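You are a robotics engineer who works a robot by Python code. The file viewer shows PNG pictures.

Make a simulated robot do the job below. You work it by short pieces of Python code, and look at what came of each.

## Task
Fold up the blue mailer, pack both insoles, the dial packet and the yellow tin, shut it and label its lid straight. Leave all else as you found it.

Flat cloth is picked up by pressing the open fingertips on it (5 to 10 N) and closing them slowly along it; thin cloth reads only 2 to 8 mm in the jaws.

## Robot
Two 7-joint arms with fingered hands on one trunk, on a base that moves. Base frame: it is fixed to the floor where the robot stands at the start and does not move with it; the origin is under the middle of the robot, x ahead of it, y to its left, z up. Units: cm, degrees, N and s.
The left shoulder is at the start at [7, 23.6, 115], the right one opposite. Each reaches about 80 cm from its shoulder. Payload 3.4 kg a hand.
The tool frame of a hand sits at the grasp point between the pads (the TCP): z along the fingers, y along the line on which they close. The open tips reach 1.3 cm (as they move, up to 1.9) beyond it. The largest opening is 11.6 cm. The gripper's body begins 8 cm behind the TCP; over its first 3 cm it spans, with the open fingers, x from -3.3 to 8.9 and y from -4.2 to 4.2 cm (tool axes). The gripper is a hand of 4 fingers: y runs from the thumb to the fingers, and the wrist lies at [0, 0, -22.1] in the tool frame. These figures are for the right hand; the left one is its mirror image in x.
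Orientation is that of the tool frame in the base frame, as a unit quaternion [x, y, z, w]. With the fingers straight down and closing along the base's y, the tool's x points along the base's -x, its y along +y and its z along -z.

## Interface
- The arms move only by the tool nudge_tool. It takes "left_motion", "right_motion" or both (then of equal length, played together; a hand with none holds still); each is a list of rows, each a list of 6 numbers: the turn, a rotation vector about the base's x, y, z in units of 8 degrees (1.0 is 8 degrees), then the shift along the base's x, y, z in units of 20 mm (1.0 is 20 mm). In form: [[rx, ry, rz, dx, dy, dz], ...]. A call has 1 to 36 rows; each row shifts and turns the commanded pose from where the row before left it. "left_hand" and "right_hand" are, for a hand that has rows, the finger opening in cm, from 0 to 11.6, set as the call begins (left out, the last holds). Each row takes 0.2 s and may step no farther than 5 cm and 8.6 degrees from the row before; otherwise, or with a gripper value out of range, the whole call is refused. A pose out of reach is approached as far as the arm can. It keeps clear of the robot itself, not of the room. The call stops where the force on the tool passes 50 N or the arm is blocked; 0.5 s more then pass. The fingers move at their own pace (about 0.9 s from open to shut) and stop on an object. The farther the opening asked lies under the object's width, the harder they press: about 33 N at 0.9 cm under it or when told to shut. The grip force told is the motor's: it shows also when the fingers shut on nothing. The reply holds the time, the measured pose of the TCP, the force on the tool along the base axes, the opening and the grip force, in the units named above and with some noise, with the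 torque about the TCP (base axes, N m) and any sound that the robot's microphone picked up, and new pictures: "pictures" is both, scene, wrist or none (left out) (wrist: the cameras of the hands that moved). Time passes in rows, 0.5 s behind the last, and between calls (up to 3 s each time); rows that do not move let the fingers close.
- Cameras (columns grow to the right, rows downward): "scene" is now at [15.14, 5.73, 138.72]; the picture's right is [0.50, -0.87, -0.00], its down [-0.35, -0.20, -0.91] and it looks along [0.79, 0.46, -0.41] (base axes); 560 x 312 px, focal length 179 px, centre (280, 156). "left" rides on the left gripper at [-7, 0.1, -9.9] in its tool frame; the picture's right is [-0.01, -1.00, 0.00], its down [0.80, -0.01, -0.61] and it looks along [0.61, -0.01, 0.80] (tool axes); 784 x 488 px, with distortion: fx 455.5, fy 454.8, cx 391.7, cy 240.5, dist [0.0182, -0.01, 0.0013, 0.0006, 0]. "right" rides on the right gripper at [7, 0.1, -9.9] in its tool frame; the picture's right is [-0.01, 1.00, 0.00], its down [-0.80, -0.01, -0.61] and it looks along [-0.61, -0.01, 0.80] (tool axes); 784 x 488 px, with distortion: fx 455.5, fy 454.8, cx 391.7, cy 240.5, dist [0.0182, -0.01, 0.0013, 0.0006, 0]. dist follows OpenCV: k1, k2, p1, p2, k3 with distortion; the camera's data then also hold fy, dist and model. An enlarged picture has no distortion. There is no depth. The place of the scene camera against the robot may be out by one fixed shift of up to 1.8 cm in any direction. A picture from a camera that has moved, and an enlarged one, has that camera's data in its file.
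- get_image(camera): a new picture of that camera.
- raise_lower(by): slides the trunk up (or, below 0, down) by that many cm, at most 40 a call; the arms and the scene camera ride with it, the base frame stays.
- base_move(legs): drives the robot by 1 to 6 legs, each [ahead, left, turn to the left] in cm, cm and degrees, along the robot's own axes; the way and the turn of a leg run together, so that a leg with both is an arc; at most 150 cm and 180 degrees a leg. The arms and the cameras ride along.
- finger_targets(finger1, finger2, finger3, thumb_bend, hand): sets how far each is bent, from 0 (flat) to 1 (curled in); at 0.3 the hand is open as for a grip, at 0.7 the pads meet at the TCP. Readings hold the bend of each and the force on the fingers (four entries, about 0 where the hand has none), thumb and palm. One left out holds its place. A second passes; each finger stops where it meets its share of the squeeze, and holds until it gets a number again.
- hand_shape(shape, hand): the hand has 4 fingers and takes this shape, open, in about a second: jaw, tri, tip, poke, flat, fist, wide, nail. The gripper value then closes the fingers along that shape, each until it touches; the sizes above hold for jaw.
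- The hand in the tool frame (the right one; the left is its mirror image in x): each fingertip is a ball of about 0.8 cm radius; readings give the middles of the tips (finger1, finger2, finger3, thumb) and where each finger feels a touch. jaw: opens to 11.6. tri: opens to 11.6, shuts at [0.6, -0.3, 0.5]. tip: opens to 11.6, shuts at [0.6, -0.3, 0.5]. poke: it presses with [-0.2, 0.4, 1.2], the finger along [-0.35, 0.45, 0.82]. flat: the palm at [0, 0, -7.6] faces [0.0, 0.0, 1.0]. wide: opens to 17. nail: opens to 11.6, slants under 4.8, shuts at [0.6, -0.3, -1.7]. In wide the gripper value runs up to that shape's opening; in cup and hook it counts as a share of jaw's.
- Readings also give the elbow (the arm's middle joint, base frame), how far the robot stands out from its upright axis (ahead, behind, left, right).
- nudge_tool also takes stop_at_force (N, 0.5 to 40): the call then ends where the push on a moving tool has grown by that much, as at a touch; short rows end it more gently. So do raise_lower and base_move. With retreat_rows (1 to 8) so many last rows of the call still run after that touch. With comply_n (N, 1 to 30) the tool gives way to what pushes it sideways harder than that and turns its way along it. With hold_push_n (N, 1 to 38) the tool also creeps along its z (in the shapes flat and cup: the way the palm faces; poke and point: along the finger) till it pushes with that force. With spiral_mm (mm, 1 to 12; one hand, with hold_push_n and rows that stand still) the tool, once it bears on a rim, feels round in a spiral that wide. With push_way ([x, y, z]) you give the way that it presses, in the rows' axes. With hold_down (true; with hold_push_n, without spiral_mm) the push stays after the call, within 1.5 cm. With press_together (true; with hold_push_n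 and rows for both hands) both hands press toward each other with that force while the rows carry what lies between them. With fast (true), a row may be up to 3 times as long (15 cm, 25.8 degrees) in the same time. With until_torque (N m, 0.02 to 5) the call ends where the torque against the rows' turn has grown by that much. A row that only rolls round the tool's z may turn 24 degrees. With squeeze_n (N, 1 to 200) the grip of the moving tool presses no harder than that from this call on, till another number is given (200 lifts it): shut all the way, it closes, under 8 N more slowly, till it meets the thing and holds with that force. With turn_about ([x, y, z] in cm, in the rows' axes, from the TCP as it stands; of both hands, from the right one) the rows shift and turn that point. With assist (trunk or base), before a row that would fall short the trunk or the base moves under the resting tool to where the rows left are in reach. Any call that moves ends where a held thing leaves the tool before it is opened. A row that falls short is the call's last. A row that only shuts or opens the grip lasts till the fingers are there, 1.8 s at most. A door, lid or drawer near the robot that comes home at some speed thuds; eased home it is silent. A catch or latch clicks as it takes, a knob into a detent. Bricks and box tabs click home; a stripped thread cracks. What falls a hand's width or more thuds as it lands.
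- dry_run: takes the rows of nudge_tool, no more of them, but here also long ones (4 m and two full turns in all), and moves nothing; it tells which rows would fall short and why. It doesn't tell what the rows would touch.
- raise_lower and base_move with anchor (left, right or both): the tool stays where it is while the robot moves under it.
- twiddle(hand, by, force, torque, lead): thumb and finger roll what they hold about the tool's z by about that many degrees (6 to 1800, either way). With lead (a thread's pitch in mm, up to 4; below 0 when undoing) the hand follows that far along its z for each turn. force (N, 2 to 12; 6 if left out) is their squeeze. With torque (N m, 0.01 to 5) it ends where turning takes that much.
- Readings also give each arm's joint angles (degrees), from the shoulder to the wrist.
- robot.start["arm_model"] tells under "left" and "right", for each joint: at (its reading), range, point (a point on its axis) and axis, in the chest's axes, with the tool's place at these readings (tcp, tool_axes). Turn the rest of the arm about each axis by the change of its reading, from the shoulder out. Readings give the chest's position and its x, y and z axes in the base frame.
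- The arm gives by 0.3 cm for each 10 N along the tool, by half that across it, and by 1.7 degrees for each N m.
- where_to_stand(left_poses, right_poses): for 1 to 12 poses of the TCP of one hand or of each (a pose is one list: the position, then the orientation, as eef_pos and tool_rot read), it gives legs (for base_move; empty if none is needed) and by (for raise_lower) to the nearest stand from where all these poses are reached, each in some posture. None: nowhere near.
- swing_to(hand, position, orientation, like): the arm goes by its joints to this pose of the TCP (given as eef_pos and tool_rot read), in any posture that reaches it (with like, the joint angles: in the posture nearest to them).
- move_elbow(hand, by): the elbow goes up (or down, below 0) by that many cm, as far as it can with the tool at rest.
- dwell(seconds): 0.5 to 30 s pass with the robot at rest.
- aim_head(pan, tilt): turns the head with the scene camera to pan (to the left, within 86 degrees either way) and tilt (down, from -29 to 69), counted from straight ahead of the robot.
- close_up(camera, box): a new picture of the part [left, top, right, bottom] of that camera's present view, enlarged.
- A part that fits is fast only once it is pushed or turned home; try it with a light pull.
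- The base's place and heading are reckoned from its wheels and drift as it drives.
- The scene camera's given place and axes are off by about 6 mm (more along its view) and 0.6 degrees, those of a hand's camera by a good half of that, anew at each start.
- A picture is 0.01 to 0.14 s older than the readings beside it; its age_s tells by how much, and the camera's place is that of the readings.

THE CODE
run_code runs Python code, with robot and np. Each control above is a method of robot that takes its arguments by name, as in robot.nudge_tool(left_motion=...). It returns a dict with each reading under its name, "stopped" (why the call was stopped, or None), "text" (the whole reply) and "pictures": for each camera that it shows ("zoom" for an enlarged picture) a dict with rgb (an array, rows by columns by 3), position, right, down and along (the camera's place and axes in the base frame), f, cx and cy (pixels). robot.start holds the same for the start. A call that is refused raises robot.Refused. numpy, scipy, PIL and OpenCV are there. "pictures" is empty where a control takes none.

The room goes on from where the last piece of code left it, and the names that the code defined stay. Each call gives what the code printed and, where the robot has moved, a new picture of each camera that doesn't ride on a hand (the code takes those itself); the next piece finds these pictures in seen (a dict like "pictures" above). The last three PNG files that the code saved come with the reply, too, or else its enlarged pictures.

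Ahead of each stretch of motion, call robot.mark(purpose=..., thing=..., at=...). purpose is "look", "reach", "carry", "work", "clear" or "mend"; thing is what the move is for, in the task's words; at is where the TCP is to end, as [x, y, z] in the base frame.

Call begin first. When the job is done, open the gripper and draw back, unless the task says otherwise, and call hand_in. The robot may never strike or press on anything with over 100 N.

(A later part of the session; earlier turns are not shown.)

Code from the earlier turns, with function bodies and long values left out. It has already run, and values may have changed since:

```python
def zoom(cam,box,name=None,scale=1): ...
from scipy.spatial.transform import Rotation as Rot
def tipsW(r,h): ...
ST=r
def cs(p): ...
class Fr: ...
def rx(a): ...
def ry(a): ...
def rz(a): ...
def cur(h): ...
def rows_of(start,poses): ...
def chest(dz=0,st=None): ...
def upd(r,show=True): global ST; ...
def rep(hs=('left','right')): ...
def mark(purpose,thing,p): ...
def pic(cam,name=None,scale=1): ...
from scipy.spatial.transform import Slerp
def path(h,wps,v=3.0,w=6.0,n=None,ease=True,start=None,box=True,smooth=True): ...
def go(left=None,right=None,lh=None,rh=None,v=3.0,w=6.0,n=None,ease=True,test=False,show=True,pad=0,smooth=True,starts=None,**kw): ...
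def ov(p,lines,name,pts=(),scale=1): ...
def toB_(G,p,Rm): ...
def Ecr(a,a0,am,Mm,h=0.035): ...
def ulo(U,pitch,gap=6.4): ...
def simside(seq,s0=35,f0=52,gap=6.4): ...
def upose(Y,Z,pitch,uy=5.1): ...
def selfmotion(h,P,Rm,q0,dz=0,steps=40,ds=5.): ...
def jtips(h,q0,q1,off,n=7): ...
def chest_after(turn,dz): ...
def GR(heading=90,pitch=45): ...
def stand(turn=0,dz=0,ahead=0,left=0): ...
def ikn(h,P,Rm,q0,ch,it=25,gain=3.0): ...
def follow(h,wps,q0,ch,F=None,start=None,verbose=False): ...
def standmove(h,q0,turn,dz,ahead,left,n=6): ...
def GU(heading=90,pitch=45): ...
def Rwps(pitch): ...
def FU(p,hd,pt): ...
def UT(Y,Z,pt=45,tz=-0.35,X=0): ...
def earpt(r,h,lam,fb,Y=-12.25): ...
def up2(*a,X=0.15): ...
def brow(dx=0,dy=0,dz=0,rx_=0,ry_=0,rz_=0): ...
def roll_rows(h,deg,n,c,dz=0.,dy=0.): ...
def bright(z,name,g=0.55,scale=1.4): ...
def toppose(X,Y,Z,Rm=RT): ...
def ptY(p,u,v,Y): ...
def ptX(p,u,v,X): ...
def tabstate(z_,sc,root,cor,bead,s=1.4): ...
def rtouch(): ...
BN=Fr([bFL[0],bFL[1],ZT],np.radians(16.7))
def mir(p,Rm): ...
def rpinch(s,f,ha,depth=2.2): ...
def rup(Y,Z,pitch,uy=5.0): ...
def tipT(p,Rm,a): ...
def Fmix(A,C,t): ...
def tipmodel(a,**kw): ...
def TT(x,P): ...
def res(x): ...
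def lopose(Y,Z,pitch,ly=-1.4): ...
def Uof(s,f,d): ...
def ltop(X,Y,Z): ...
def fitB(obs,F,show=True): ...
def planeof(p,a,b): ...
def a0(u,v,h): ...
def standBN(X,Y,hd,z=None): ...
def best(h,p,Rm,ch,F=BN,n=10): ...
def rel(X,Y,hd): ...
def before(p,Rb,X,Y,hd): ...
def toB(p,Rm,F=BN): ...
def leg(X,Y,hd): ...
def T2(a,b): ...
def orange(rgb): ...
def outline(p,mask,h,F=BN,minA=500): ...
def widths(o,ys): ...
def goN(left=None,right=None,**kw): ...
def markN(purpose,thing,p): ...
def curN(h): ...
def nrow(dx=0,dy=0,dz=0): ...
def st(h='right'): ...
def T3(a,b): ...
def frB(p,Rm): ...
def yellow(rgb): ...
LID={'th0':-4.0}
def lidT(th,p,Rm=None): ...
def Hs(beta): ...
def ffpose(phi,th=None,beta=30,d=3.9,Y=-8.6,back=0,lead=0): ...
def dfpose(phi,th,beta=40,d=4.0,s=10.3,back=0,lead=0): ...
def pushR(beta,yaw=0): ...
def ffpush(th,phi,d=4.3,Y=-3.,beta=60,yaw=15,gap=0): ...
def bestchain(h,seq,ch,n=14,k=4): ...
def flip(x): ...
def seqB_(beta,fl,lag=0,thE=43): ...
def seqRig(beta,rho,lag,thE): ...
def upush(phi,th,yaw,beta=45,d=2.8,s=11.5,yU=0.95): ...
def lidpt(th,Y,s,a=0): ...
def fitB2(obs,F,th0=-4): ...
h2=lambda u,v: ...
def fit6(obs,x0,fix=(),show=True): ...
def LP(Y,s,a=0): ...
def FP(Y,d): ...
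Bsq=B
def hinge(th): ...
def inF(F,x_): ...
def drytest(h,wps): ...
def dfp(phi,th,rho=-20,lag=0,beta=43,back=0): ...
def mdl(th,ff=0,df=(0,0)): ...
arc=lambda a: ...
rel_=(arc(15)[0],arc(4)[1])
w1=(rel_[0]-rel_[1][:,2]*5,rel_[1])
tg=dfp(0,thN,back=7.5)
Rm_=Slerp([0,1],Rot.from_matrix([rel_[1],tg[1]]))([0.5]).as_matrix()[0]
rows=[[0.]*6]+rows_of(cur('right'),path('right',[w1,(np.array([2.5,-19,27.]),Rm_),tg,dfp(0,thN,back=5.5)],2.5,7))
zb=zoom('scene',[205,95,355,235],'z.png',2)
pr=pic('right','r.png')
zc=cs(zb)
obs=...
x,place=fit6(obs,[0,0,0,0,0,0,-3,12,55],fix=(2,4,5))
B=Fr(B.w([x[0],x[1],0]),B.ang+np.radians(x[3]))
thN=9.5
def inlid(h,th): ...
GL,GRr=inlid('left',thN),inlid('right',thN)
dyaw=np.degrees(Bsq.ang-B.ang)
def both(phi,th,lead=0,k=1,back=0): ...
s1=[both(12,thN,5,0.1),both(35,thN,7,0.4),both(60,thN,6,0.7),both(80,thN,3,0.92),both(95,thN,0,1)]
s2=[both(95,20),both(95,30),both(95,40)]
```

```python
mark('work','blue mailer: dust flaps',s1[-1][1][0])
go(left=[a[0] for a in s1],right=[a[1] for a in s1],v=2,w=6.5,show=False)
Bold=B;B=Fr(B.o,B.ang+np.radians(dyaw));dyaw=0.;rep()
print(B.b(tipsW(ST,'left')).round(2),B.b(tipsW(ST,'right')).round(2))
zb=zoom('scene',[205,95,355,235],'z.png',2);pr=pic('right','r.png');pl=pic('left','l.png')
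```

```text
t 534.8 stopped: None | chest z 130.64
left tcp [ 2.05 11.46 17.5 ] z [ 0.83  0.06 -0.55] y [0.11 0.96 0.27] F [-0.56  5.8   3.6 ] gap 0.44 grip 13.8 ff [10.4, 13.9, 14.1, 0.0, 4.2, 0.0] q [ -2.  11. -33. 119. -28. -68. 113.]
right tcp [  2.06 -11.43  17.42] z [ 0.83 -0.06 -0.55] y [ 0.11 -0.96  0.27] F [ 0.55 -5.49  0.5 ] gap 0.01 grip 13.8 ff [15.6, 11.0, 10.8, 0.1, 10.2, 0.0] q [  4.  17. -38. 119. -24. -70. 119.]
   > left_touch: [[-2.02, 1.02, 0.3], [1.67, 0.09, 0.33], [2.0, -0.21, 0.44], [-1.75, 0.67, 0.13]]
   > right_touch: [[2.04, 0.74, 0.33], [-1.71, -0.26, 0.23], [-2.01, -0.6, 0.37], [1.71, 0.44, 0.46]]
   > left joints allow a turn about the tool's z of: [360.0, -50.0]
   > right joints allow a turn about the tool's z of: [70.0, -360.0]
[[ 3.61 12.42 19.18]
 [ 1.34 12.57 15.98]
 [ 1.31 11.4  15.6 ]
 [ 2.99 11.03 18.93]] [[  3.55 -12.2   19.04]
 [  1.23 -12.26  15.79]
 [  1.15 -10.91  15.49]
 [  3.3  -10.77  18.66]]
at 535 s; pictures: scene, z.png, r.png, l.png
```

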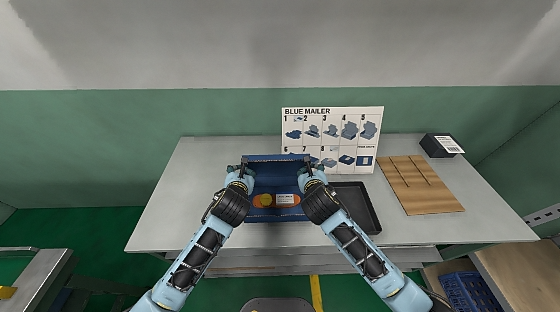

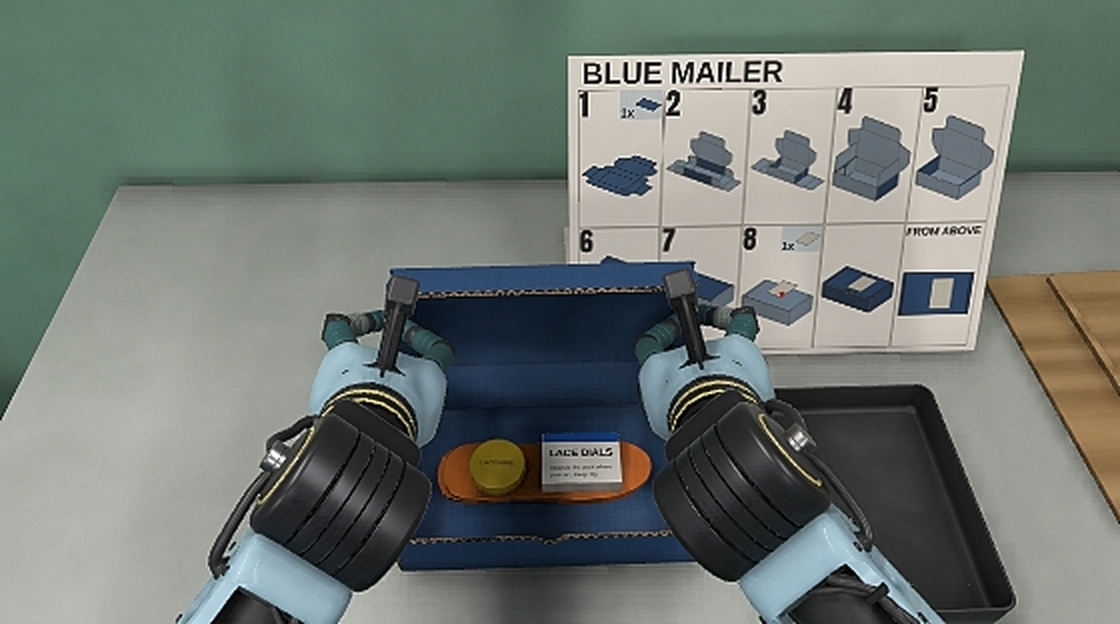

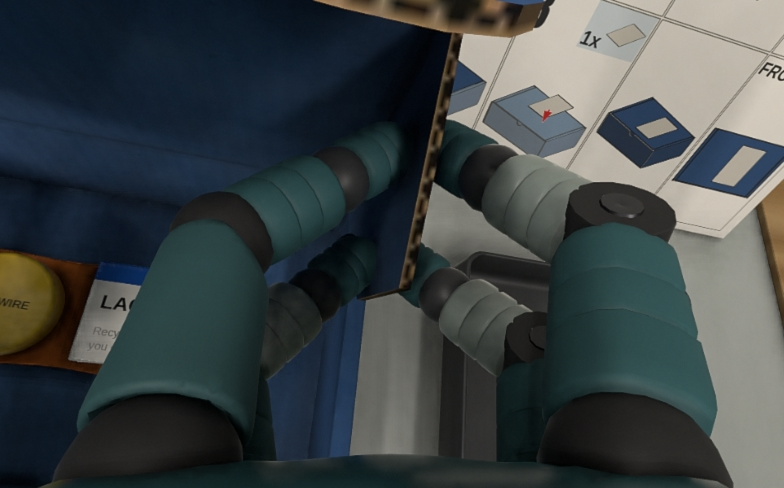

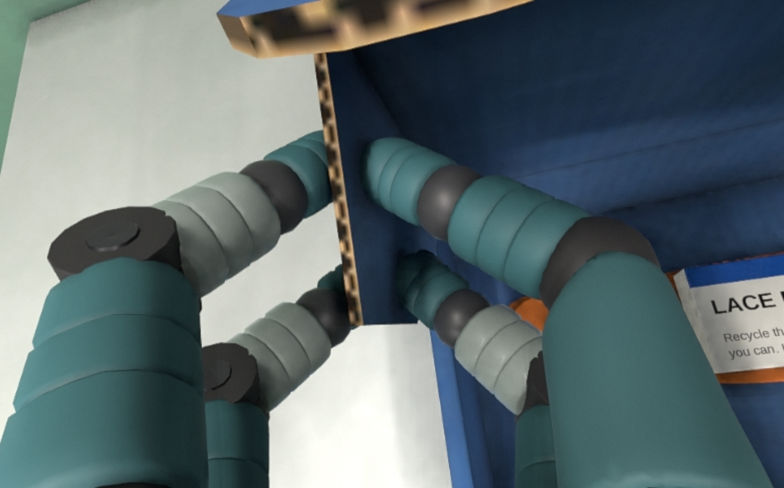

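```python
s2=[both(101,13,-3),both(102,22,-4)];s3=[both(102,31,-4),both(102,40,-4)]
go(left=[a[0] for a in s2+s3],right=[a[1] for a in s2+s3],v=2,w=6,test=True)
mark('work','blue mailer: lid',s3[-1][1][0])
go(left=[a[0] for a in s2],right=[a[1] for a in s2],v=1.5,w=5,show=False);rep()
TL,TR=B.b(tipsW(ST,'left')),B.b(tipsW(ST,'right'));print((TL[0]+TL[3])/2,(TL[1]+TL[2])/2,(TR[0]+TR[3])/2,(TR[1]+TR[2])/2)
zb=zoom('scene',[225,135,335,235],'z.png',2);pr=pic('right','r.png');pl=pic('left','l.png')
```

```text
7 rows; every row is in reach
left fingertips at the last pose, as now bent (base frame): [[46.7, 72.4, 97.3], [46.3, 72.4, 93.4], [46.9, 71.3, 93.1], [46.8, 71.0, 96.9]]
right fingertips at the last pose, as now bent (base frame): [[53.1, 50.9, 97.4], [52.7, 50.8, 93.5], [52.5, 52.1, 93.1], [52.8, 52.2, 97.0]]
t 536.3 stopped: None | chest z 130.59
left tcp [-0.05 10.43 15.98] z [ 0.93  0.09 -0.35] y [0.   0.97 0.26] F [-1.74  9.18  6.5 ] gap 0.4 grip 14.3 ff [14.0, 13.3, 16.4, 0.1, 1.8, 0.1] q [-10.  11. -37. 115. -53. -54. 134.]
right tcp [  0.12 -10.87  16.  ] z [ 0.92 -0.11 -0.37] y [-0.01 -0.96  0.27] F [ -0.4  -10.74  -1.1 ] gap 0.01 grip 13.8 ff [20.0, 10.0, 13.2, 0.0, 6.2, 0.0] q [ -4.  17. -42. 115. -47. -60. 136.]
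   > left_touch: [[-2.06, 1.32, 0.34], [1.63, 0.14, 0.35], [1.97, -0.45, 0.42], [-1.62, 0.85, 0.05]]
   > right_touch: [[2.04, 1.15, 0.39], [-1.73, -0.23, 0.17], [-1.95, -0.66, 0.37], [1.65, 0.61, 0.26]]
   > left joints allow a turn about the tool's z of: [360.0, -50.0]
   > right joints allow a turn about the tool's z of: [50.0, -360.0]
[ 0.89 10.93 17.82] [-0.38 10.77 14.1 ] [  1.14 -11.22  17.79] [ -0.35 -10.9   14.08]
at 536 s; pictures: scene, z.png, r.png, l.png
```

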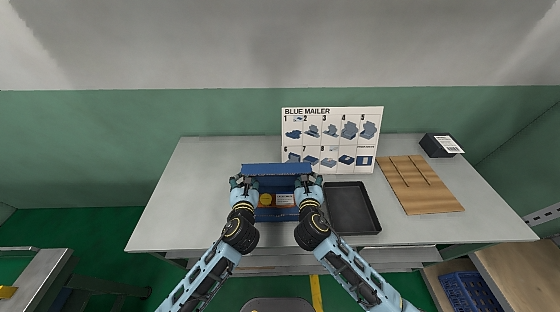

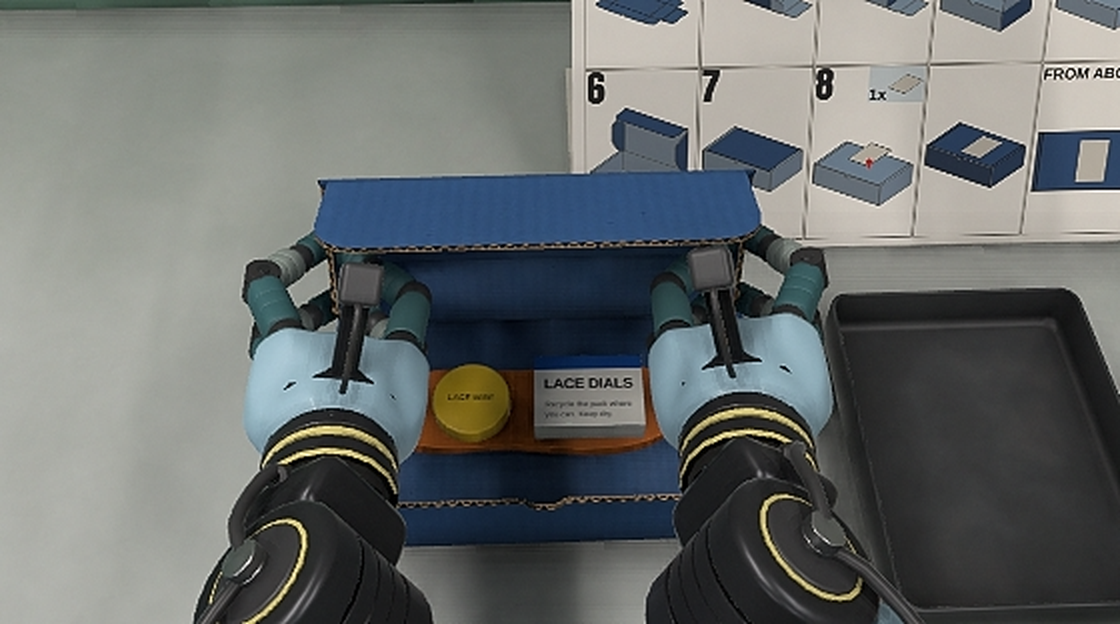

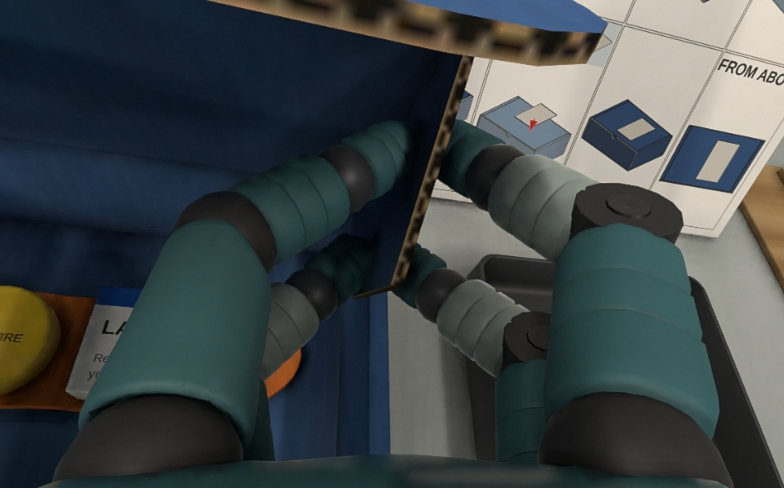

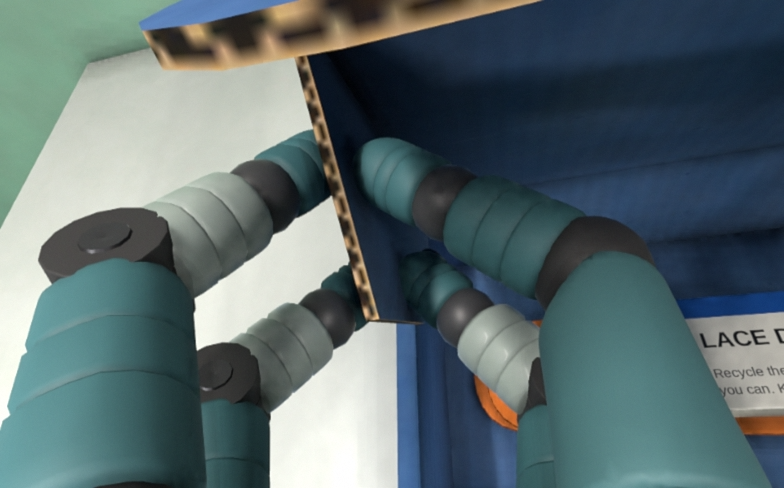

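```python
s3=[both(101,31,-3),both(99,41,-2)]
go(left=[a[0] for a in s3],right=[a[1] for a in s3],v=1.2,w=4,show=False);rep()
TL,TR=B.b(tipsW(ST,'left')),B.b(tipsW(ST,'right'));print((TL[0]+TL[3])/2,(TL[1]+TL[2])/2,(TR[0]+TR[3])/2,(TR[1]+TR[2])/2)
zb=zoom('scene',[225,145,335,245],'z.png',2);pr=pic('right','r.png');pl=pic('left','l.png')
```

```text
t 538.2 stopped: None | chest z 130.58
left tcp [-2.06 10.71 13.08] z [ 1.    0.07 -0.05] y [-0.06  0.96  0.27] F [-2.48  9.51  5.9 ] gap 0.34 grip 13.9 ff [14.5, 12.1, 15.8, 0.0, 2.1, 0.0] q [-12.  16. -42. 101. -90. -49. 173.]
right tcp [ -2.21 -10.9   12.93] z [ 0.99 -0.09 -0.06] y [-0.07 -0.96  0.26] F [-0.14 -8.83 -0.3 ] gap 0.01 grip 14.0 ff [18.9, 9.3, 12.8, 0.0, 6.6, 0.1] q [-13.  15. -40. 101. -91. -46. 174.]
   > left_touch: [[-2.0, 1.24, 0.31], [1.7, 0.05, 0.3], [2.0, -0.45, 0.44], [-1.58, 0.79, 0.12]]
   > right_touch: [[2.0, 0.97, 0.45], [-1.72, -0.33, 0.18], [-2.01, -0.65, 0.43], [1.65, 0.6, 0.29]]
   > left joints allow a turn about the tool's z of: [340.0, 0.0]
   > right joints allow a turn about the tool's z of: [0.0, -350.0]
[-1.79 11.13 15.09] [-1.82 11.06 11.21] [ -1.78 -11.2   14.85] [ -2.06 -10.96  10.96]
at 538 s; pictures: scene, z.png, r.png, l.png
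```

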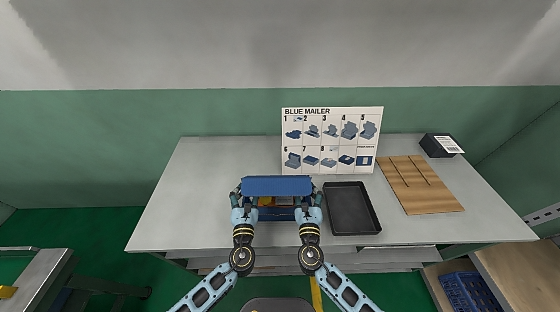

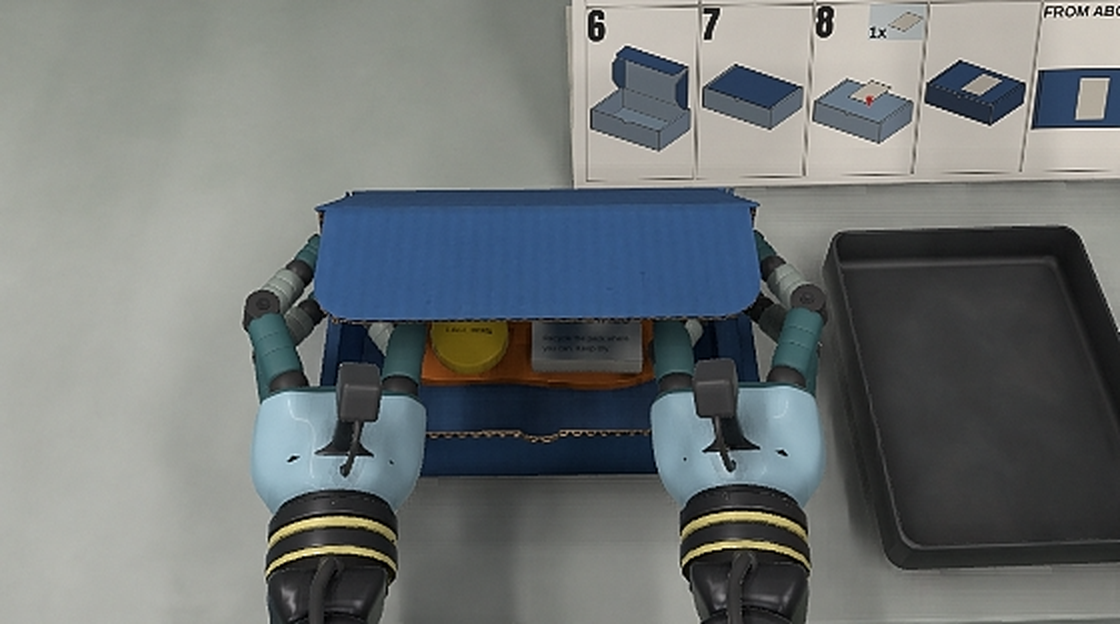

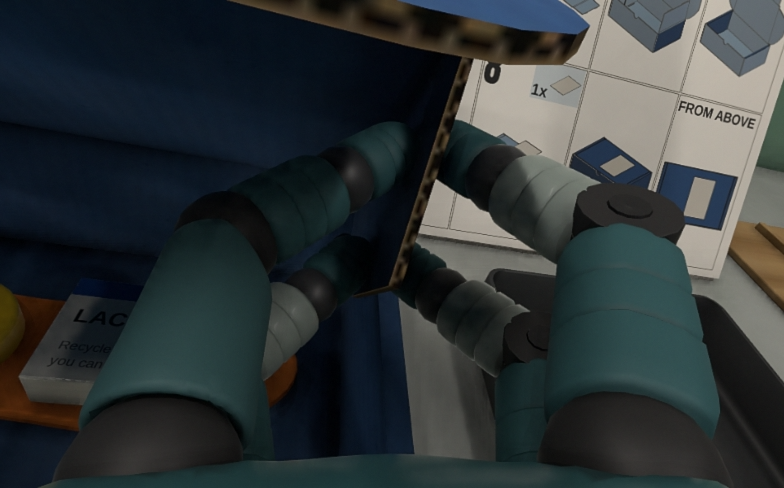

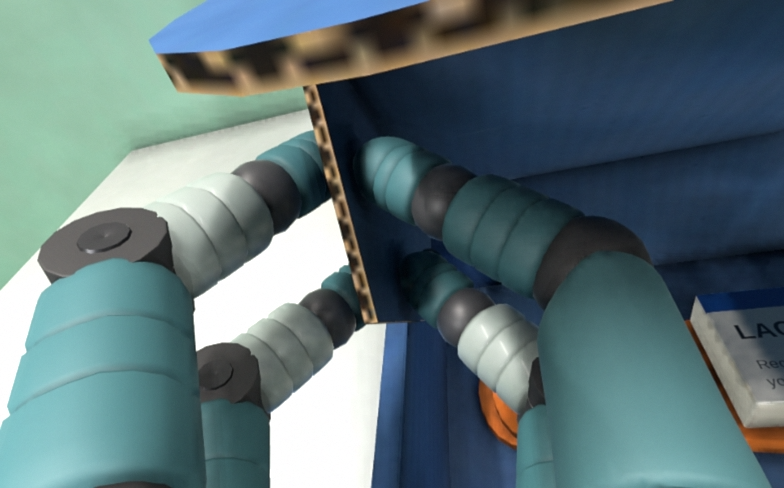

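```python
zc=cs(zb)
obs=[(zc,h2(540,474),[-8.1,0,0.]),(zc,h2(540,432),[-8.2,0,7.5]),(zc,h2(315,207),LP(11.5,15.55)),(zc,h2(759,204),LP(-11.5,15.55)),(zc,h2(345,318),FP(9.5,6.8)),(zc,h2(730,316),FP(-9.5,6.8)),(zc,h2(347,192),LP(11.5,0)),(zc,h2(732,189),LP(-11.5,0)),
 (pr,(394,290),LP(-10.9,12.55,-6.3)),(pl,(368,322),LP(11.0,12.55,-6.3)),(pr,(466,58),LP(-11.5,14.85)),(pl,(310,86),LP(11.5,14.85))]
x,place=fit6(obs,[0,0,0,0,0,0,0,41,50],fix=(2,5,6))
x,place=fit6(obs[:8],[0,0,0,0,0,0,0,41,50],fix=(2,4,5,6))
P,Rm=cur('right');pR,RR=B.b(P),B.R.T@Rm
def pp(beta,yaw,roll=0): return pushR(beta,yaw)@rz(roll)
def ffpush(th,phi,d=4.3,Y=-3.,beta=58,yaw=25,gap=0):
    Rm=pushR(beta,yaw);c=lidT(th,np.array([0,Y,15.55])+ry(-phi)@np.array([1.0+gap,0,d]))
    return c-Rm@np.array([1.9,0,0.45]),Rm
outR=[(pR+[-2.5,-0.3,0.1],pp(6,4,-20)),(pR+[-6,-1,0.8],pp(14,12,-18)),(pR+[-9.5,-1,4],pp(32,22,-10)),(np.array([-12,-8,21.]),pp(50,25,-3)),ffpush(41,50,4.8,gap=1.6)]
print(np.round(RR,2),np.round(pp(3.5,-5,-15),2))
go(right=outR,v=2.5,w=7,test=True)
q,e,m=follow('right',outR+[ffpush(48,80),ffpush(58,106),ffpush(71,103,4)],ST['right_joint angles'],chest(),B,verbose=True)
```

```text
x [ 0.41  0.02  0.    0.01 -4.57  0.    0.   43.81 44.94] res [0.0, -0.0, -0.0, -1.1, 0.2, 0.4, -0.4, 0.2, -0.2, 0.1, 0.1, -0.1, 1.3, 0.2, -1.6, 0.1, -0.1, 0.1, 0.4, -0.4, 0.1, -0.9, -0.1, -1.1]
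x [ 0.18 -0.07  0.   -0.56  0.    0.    0.   38.43 48.42] res [0.1, 0.2, -0.0, -0.3, 0.0, -0.0, -0.0, -0.0, -0.4, 0.1, 0.3, 0.0, 1.2, -0.0, -1.1, 0.0]
[[ 0.08 -0.07  0.99]
 [ 0.26 -0.96 -0.09]
 [ 0.96  0.26 -0.06]] [[ 0.08 -0.07  0.99]
 [ 0.25 -0.96 -0.09]
 [ 0.96  0.26 -0.06]]
14 rows; right hand would fall short: row 9, 10, 11 (row 9: joint 4 at its end (1 is at the shoulder); short by 1.9 cm and 6.0 degrees; another posture of the arm reaches the last pose; with assist the robot looks for a place from which the rows are in reach)
right fingertips at the last pose, as now bent (base frame): [[46.4, 56.5, 104.0], [43.1, 55.2, 102.2], [42.3, 56.3, 102.0], [45.4, 57.4, 104.1]]
     [ -4.7 -11.2  13. ] [-18.  24. -40. 109. -86. -39. 168.] err 0.0 m 4 elbow [-48. -33.  23.]
     [ -8.2 -11.9  13.7] [-28.  31. -32. 122. -66. -29. 152.] err 0.0 m 20 elbow [-52. -36.  26.]
     [-11.7 -11.9  16.9] [-22.  51. -33. 142. -16. -46. 128.] err 0.0 m 2 elbow [-48. -43.  30.]
     [-12.  -8.  21.] [  3.  36. -40. 144.  11. -86. 118.] err 2.3 m 0 elbow [-40. -38.  25.]
     [-8.8 -3.8 21.2] [ 19.  21. -45. 133.  16. -99. 121.] err 0.0 m 11 elbow [-32. -31.  24.]
     [-9.3 -3.8 15.5] [ 14.  26. -50. 129.  12. -88. 123.] err 0.0 m 15 elbow [-35. -33.  24.]
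     [-9.1 -3.8 11.4] [ 11.  27. -51. 123.   9. -80. 123.] err 0.0 m 21 elbow [-36. -34.  24.]
     [-9.8 -3.8  8.2] [  9.  28. -53. 120.   6. -74. 124.] err 0.0 m 24 elbow [-37. -34.  24.]
at 538 s; pictures: scene
```

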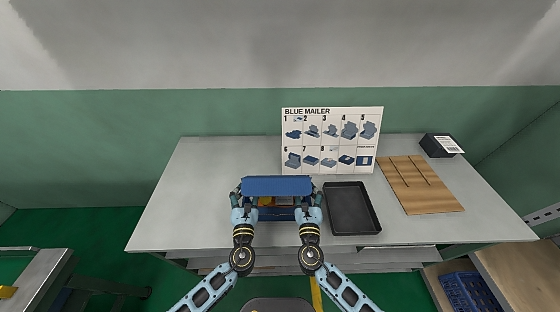

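```python
B=Fr(B.w([0.2,0,0]),B.ang);P,Rm=cur('right');pR,RR=B.b(P),B.R.T@Rm;thN=38.7
def ffpush(th,phi,d=4.3,Y=-3.,beta=62,yaw=15,gap=0):
    Rm=pushR(beta,yaw);c=lidT(th,np.array([0,Y,15.55])+ry(-phi)@np.array([1.0+gap,0,d]))
    return c-Rm@np.array([1.9,0,0.45]),Rm
outR=[(pR+[-2.5,-0.3,0.1],pp(6,3,-21)),(pR+[-5.5,-1.2,0.5],pp(13,6,-20)),(np.array([-8.8,-15.5,15.5]),pp(28,5,-12)),(np.array([-8.6,-16.5,20.]),pp(48,5,-4)),(np.array([-7.8,-12,23.]),pp(60,10,0)),ffpush(thN,48,4.8,gap=1.2)]
go(right=outR,v=2.5,w=7,test=True)
q,e,m=follow('right',outR+[ffpush(48,80),ffpush(58,106),ffpush(71,103,4)],ST['right_joint angles'],chest(),B,verbose=True)
print(drytest('right',outR+[ffpush(48,80),ffpush(58,106),ffpush(71,103,4)]))
```

```text
17 rows; every row is in reach
right fingertips at the last pose, as now bent (base frame): [[47.0, 56.6, 104.4], [43.4, 55.8, 102.8], [42.8, 57.0, 102.6], [46.2, 57.7, 104.4]]
     [ -4.9 -11.2  13. ] [-18.  24. -40. 109. -86. -40. 167.] err 0.0 m 5 elbow [-49. -32.  23.]
     [ -7.9 -12.1  13.4] [-26.  27. -35. 120. -72. -35. 153.] err 0.0 m 19 elbow [-52. -34.  25.]
     [ -8.8 -15.5  15.5] [-27.  34. -29. 135. -32. -48. 131.] err 0.0 m 9 elbow [-51. -37.  26.]
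     [ -8.6 -16.5  20. ] [-10.  31. -24. 144.   2. -84. 120.] err 0.0 m 0 elbow [-44. -36.  24.]
     [ -7.8 -12.   23. ] [  12.   21.  -30.  137.   14. -108.  121.] err 0.0 m 7 elbow [-35. -32.  23.]
     [-8.3 -3.5 21.7] [  24.   16.  -47.  128.   14. -108.  130.] err 0.0 m 7 elbow [-30. -29.  25.]
     [-9.4 -3.5 15.7] [ 19.  22. -53. 125.  10. -97. 134.] err 0.0 m 18 elbow [-33. -31.  24.]
     [-9.2 -3.5 11.5] [ 16.  23. -55. 120.   7. -89. 134.] err 0.0 m 24 elbow [-34. -32.  24.]
     [-10.   -3.5   8.3] [ 12.  23. -55. 117.   4. -84. 134.] err 0.0 m 27 elbow [-36. -32.  23.]
every row is in reach
at 538 s; pictures: scene
```

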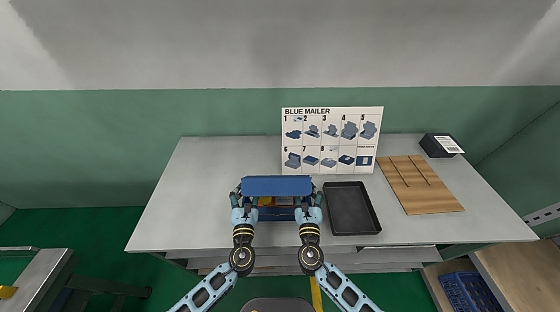

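```python
outR[4]=(np.array([-7.8,-12,23.5]),pp(60,10,0))
mark('reach','blue mailer: front flap',outR[-1][0])
rr=[brow(0,-0.2,0),[0.]*6]+rows_of((cur('right')[0]+B.R@[0,-0.2,0],cur('right')[1]),path('right',outR,2.3,6.5))
lr=[brow(0,0.3,0),brow(0,0.3,0)]+[[0.]*6]*(len(rr)-2)
upd(robot.nudge_tool(left_motion=lr,right_motion=rr,right_hand=2.6))
zb=zoom('scene',[225,145,335,245],'z.png',2);pr=pic('right','r.png');pl=pic('left','l.png')
```

```text
t 543.1 stopped: None | chest z 130.65
left tcp [-2.21 11.09 12.94] z [ 1.    0.07 -0.06] y [-0.05  0.96  0.28] F [-0.9   0.48  3.3 ] gap 0.42 grip 13.3 ff [9.1, 12.6, 14.2, 0.0, 6.8, 0.0] q [-13.  16. -42. 101. -90. -48. 173.]
right tcp [-8.2  -3.05 21.57] z [ 0.45  0.12 -0.88] y [ 0.28 -0.96  0.02] F [-0.53 -1.41 -0.2 ] gap 2.56 grip 0.1 ff [0.0, 0.3, 0.0, 0.0, 0.0, 0.1] q [  18.   10.  -44.  128.    7. -109.  122.]
   > left_touch: [[-1.97, 0.92, 0.18], [1.76, -0.01, 0.2], [2.0, -0.42, 0.54], [-1.71, 0.61, 0.09]]
   > right_touch: [-, [-2.02, 2.31, 1.44], -, -]
   > left joints allow a turn about the tool's z of: [340.0, 0.0]
   > right joints allow a turn about the tool's z of: [60.0, -360.0]
at 543 s; pictures: scene, z.png, r.png, l.png
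```

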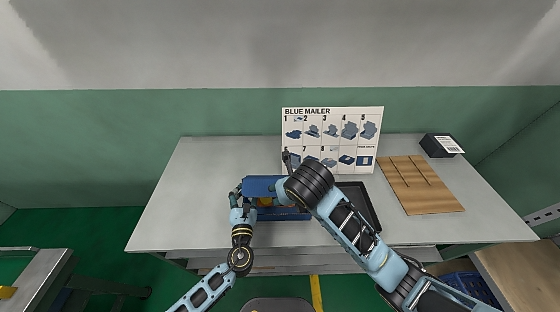

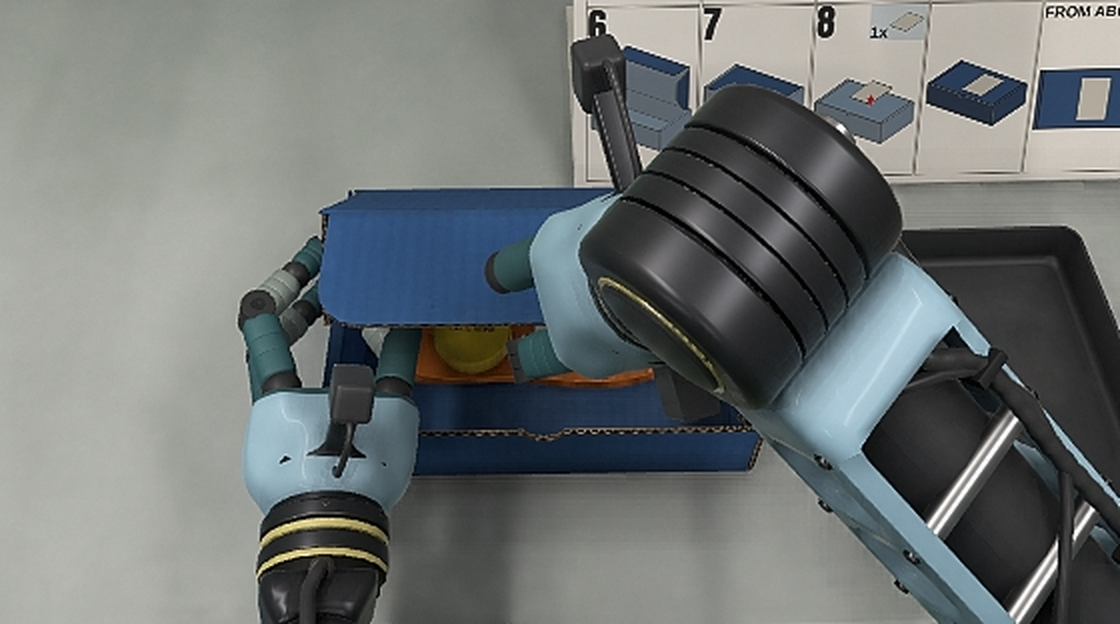

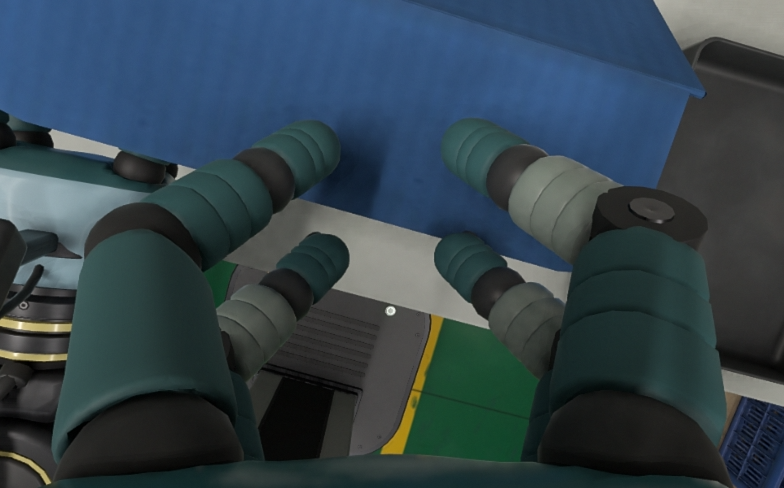

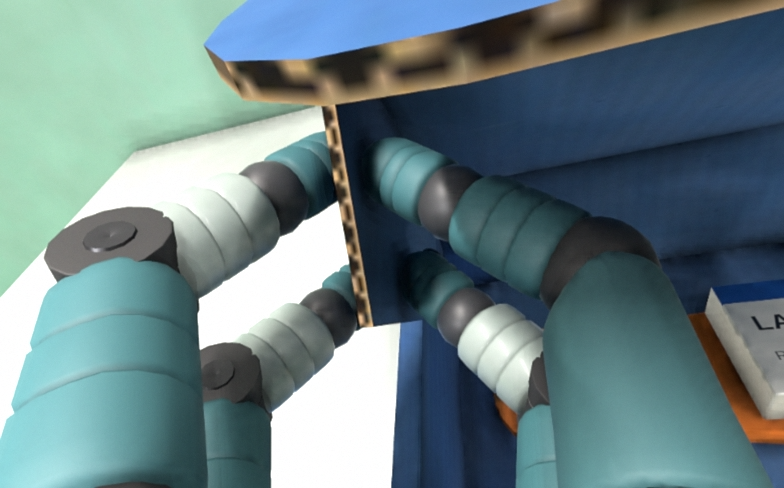

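```python
def Rpush(th,phi,d=4.6,Y=1.,beta=60,yaw=15,gap=0):
    Rm=pushR(beta,yaw);c=lidT(th,np.array([0,Y,15.55])+ry(-phi)@np.array([1.0+gap,0,d]))
    return c-Rm@np.array([1.9,1.0,0.45]),Rm
RLp=rx(-15)@mir([0,0,0],pushR(87,0))[1];print(RLp.round(2))
def Lpush(th,s=6.,Y=2.5,gap=0):
    c=lidT(th,[1.0+gap,Y,s]);return c-RLp@np.array([1.9,2.1,0.45]),RLp
P,Rm=cur('left');pL,RL=B.b(P),B.R.T@Rm
M_=lambda p,R_:mir(np.array(p,float),R_)
outL=[(pL+[-2.5,0.2,0.1],M_([0,0,0],pp(6,3,-21))[1]),(pL+[-5.5,1.1,0.5],M_([0,0,0],pp(13,6,-20))[1]),M_([-8.8,-15.8,15.5],pp(28,5,-12)),M_([-8.2,-17,20.],pp(48,5,-4)),M_([-4,-15,23.5],pp(68,3,0)),(np.array([4.5,8,21.]),RLp),Lpush(thN,gap=1.2)]
print(Lpush(thN),Lpush(70)[0],Lpush(90)[0])
go(left=outL,v=2.5,w=7,test=True)
q,e,m=follow('left',outL+[Lpush(55),Lpush(70),Lpush(90)],ST['left_joint angles'],chest(),B,verbose=True)
print(drytest('left',outL+[Lpush(55),Lpush(70),Lpush(90)]))
print(drytest('right',[Rpush(39,55),Rpush(41,72),Rpush(47,88),Rpush(55,102),Rpush(62,107),Rpush(70,104,4.2)]))
```

```text
[[-1.    0.    0.05]
 [-0.01  0.97 -0.26]
 [-0.05 -0.26 -0.96]]
(array([ 6.85,  0.61, 13.98]), array([[-1.  ,  0.  ,  0.05],
       [-0.01,  0.97, -0.26],
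       [-0.05, -0.26, -0.96]])) [ 4.53  0.61 11.67] [3.82 0.61 9.67]
24 rows; left hand would fall short: row 10 (row 10: joint 4 at its end (1 is at the shoulder); short by 0.8 cm and 3.0 degrees; another posture of the arm reaches the last pose; with assist the robot looks for a place from which the rows are in reach)
left fingertips at the last pose, as now bent (base frame): [[60.5, 67.0, 96.2], [57.1, 64.9, 96.3], [57.5, 63.6, 96.6], [60.8, 65.6, 96.9]]
     [-4.7 11.3 13. ] [-17.  24. -41. 109. -86. -43. 166.] err 0.0 m 6 elbow [-47.  34.  23.]
     [-7.7 12.2 13.4] [-25.  27. -37. 120. -73. -39. 154.] err 0.0 m 18 elbow [-50.  35.  25.]
     [-8.8 15.8 15.5] [-28.  33. -29. 136. -36. -49. 133.] err 0.0 m 8 elbow [-51.  38.  26.]
     [-8.2 17.  20. ] [-11.  30. -23. 144.  -0. -85. 120.] err 0.6 m 0 elbow [-44.  37.  24.]
     [-4.  15.  23.5] [  23.   21.  -28.  126.   22. -115.  127.] err 0.0 m 0 elbow [-29.  33.  26.]
     [ 4.5  8.  21. ] [  48.   17.  -39.   84.   52. -101.  132.] err 0.0 m 14 elbow [-20.  30.  32.]
     [ 7.8  0.6 14.7] [ 57.   6. -54.  58.  55. -84. 131.] err 0.0 m 29 elbow [-18.  24.  35.]
     [ 5.5  0.6 12.9] [ 53.  10. -56.  66.  55. -83. 134.] err 0.0 m 32 elbow [-19.  26.  33.]
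     [ 4.5  0.6 11.7] [ 52.  11. -58.  68.  55. -81. 136.] err 0.0 m 34 elbow [-19.  27.  33.]
     [3.8 0.6 9.7] [ 51.  11. -60.  68.  55. -79. 136.] err 0.0 m 34 elbow [-20.  27.  32.]
left hand would fall short: row 4 (row 4: joint 4 at its end (1 is at the shoulder); short by 1.3 cm and 5.0 degrees; another posture of the arm reaches the last pose; with assist the robot looks for a place from which the rows ar
every row is in reach
at 543 s; pictures: scene
```

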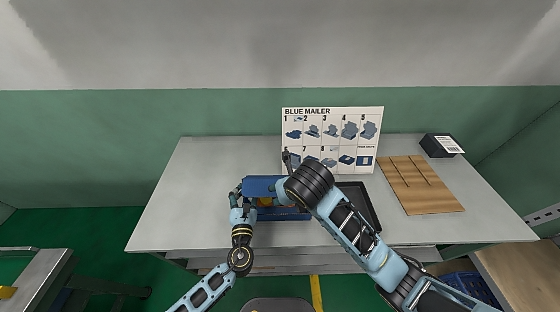

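```python
outL=outL[:2]+[M_([-8.3,-16.3,14.8],pp(25,5,-13)),M_([-3.5,-18.8,17.],pp(45,5,-4)),M_([4,-15.5,18.5],pp(70,3,0)),(np.array([8,7,17.5]),RLp),Lpush(thN-2,gap=1.2)]
go(left=outL,v=2.6,w=7,test=True)
mark('reach','blue mailer: lid',outL[-1][0])
lr=[brow(0,0.2,0),[0.]*6]+rows_of((cur('left')[0]+B.R@[0,0.2,0],cur('left')[1]),path('left',outL,2.6,7))
upd(robot.nudge_tool(left_motion=lr,left_hand=2.6))
zb=zoom('scene',[225,145,335,245],'z.png',2);pr=pic('right','r.png');pl=pic('left','l.png')
```

```text
22 rows; every row is in reach
left fingertips at the last pose, as now bent (base frame): [[60.7, 67.0, 96.3], [57.3, 65.0, 96.4], [57.7, 63.7, 96.7], [61.0, 65.7, 97.0]]
t 548.5 stopped: None | chest z 130.62
left tcp [ 8.1   0.5  14.73] z [ 0.05 -0.25 -0.97] y [ 0.    0.97 -0.25] F [-0.8   0.13 -0.7 ] gap 2.66 grip 0.0 ff [0.1, 0.0, 0.1, 0.0, 0.0, 0.0] q [ 48.  -5. -28.  58.  29. -93. 120.]
right tcp [-8.19 -3.08 21.54] z [ 0.45  0.12 -0.88] y [ 0.28 -0.96  0.02] F [ 0.5  -0.78  0.3 ] gap 2.6 grip 0.1 ff [0.8, 0.0, 0.0, 0.1, 0.1, 0.1] q [  18.   10.  -44.  128.    6. -109.  122.]
   > right_touch: [[1.4, 2.33, 1.43], -, -, -]
   > left joints allow a turn about the tool's z of: [300.0, -60.0]
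at 549 s; pictures: scene, z.png, r.png, l.png
```

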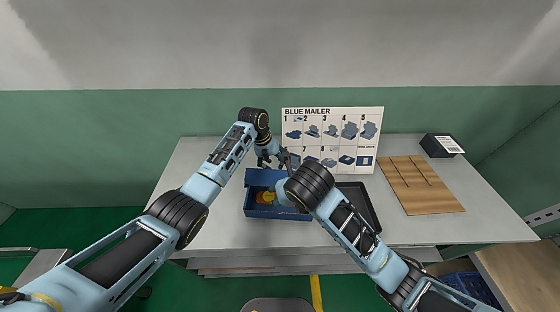

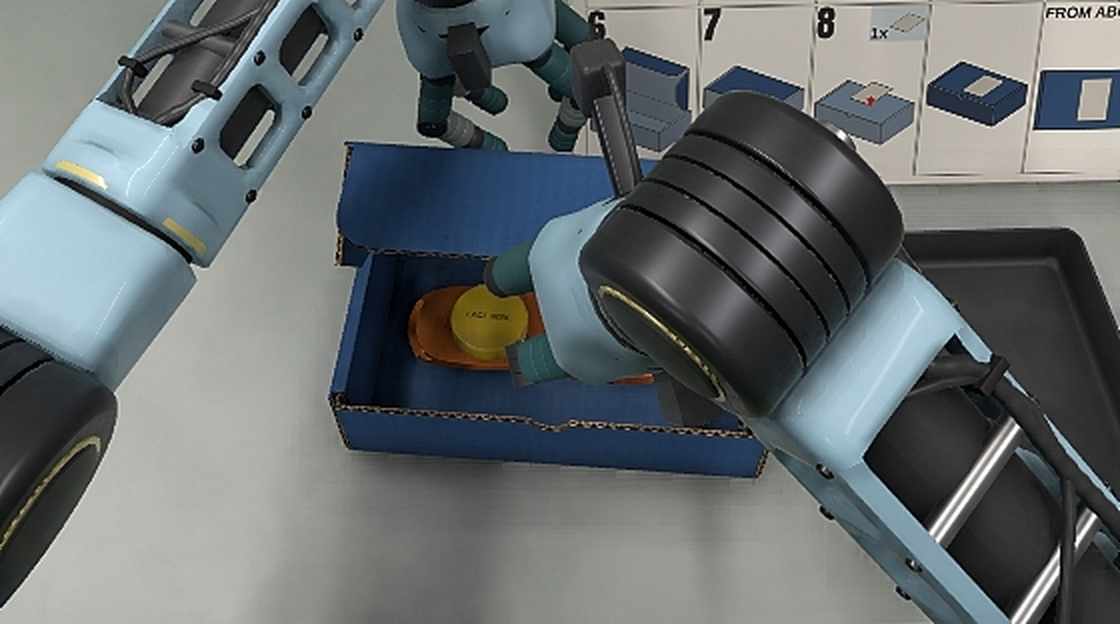

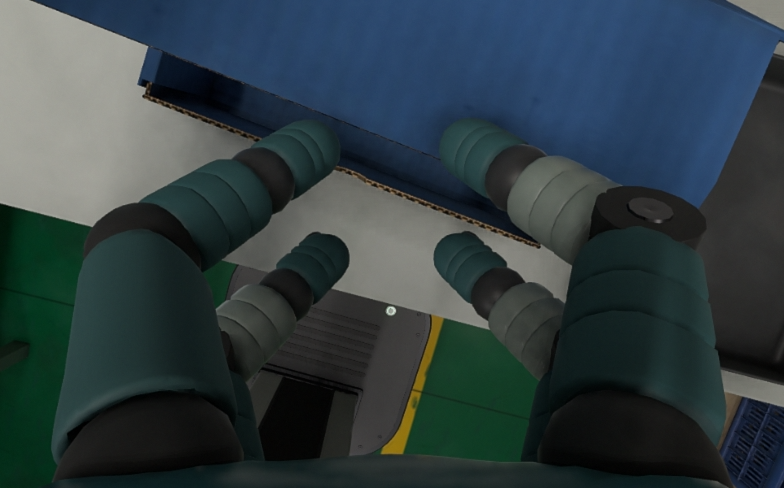

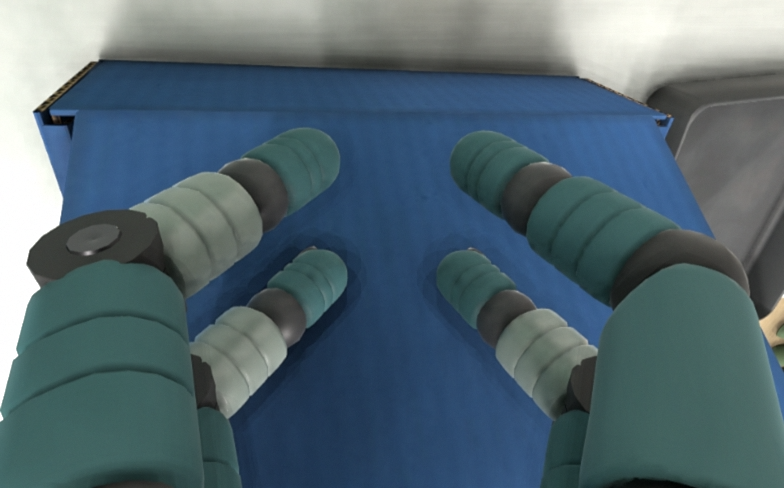

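```python
zc=cs(zb)
obs=[(zc,h2(350,451),[-8.1,12.7,0.]),(zc,h2(757,477),[-8.1,-12.7,0.]),(zc,h2(331,395),[-8.1,12.7,7.55]),(zc,h2(345,143),LP(11.5,15.55)),(zc,h2(368,250),FP(9.5,6.8)),
 (pl,(99,62),[8.1,12.3,0.]),(pl,(578,76),[8.1,-12.3,0.]),(pl,(34,112),[8.1,12.7,7.55]),(pl,(673,119),[8.1,-12.7,7.55]),(pl,(77,113),LP(11.5,0)),(pl,(656,121),LP(-11.5,0)),
 (pr,(139,82),[-8.1,12.7,7.55]),(pr,(540,246),[-8.3,-12.3,7.5]),(pr,(783,42),LP(-11.3,15.55))]
x,place=fit6(obs,[1,0,0,-3,0,0,0,28,50],fix=(2,4,5))
Bn=Fr(B.w([x[0],x[1],0]),B.ang+np.radians(x[3]));print(BN.b(Bn.w([8.1,-12.7,0])))
print(B.b(tipsW(ST,'right')).round(2))
z1=zoom('left',[0,40,160,240],'z1.png',1.4);z2=zoom('left',[600,60,784,300],'z2.png',1.4);z3=zoom('scene',[238,162,268,204],'z3.png',2)
```

```text
x [ 0.63 -1.42  0.   -5.64  0.    0.    0.77 30.1  53.72] res [-0.2, 0.2, 0.1, 0.6, -0.1, 0.2, 0.0, 0.1, -0.6, 0.0, 0.4, -0.5, -0.4, -0.2, 0.1, -0.3, -0.1, -0.3, 0.2, -0.1, -0.4, -0.1, -0.5, -0.1, 0.3, 0.1, 0.8, 0.0]
[ 24.45 -67.13   0.  ]
[[ -5.77  -4.56  21.97]
 [ -9.02  -5.57  20.33]
 [-10.2   -1.55  20.19]
 [ -6.88  -0.56  21.94]]
at 549 s; pictures: z1.png, z2.png, z3.png
```

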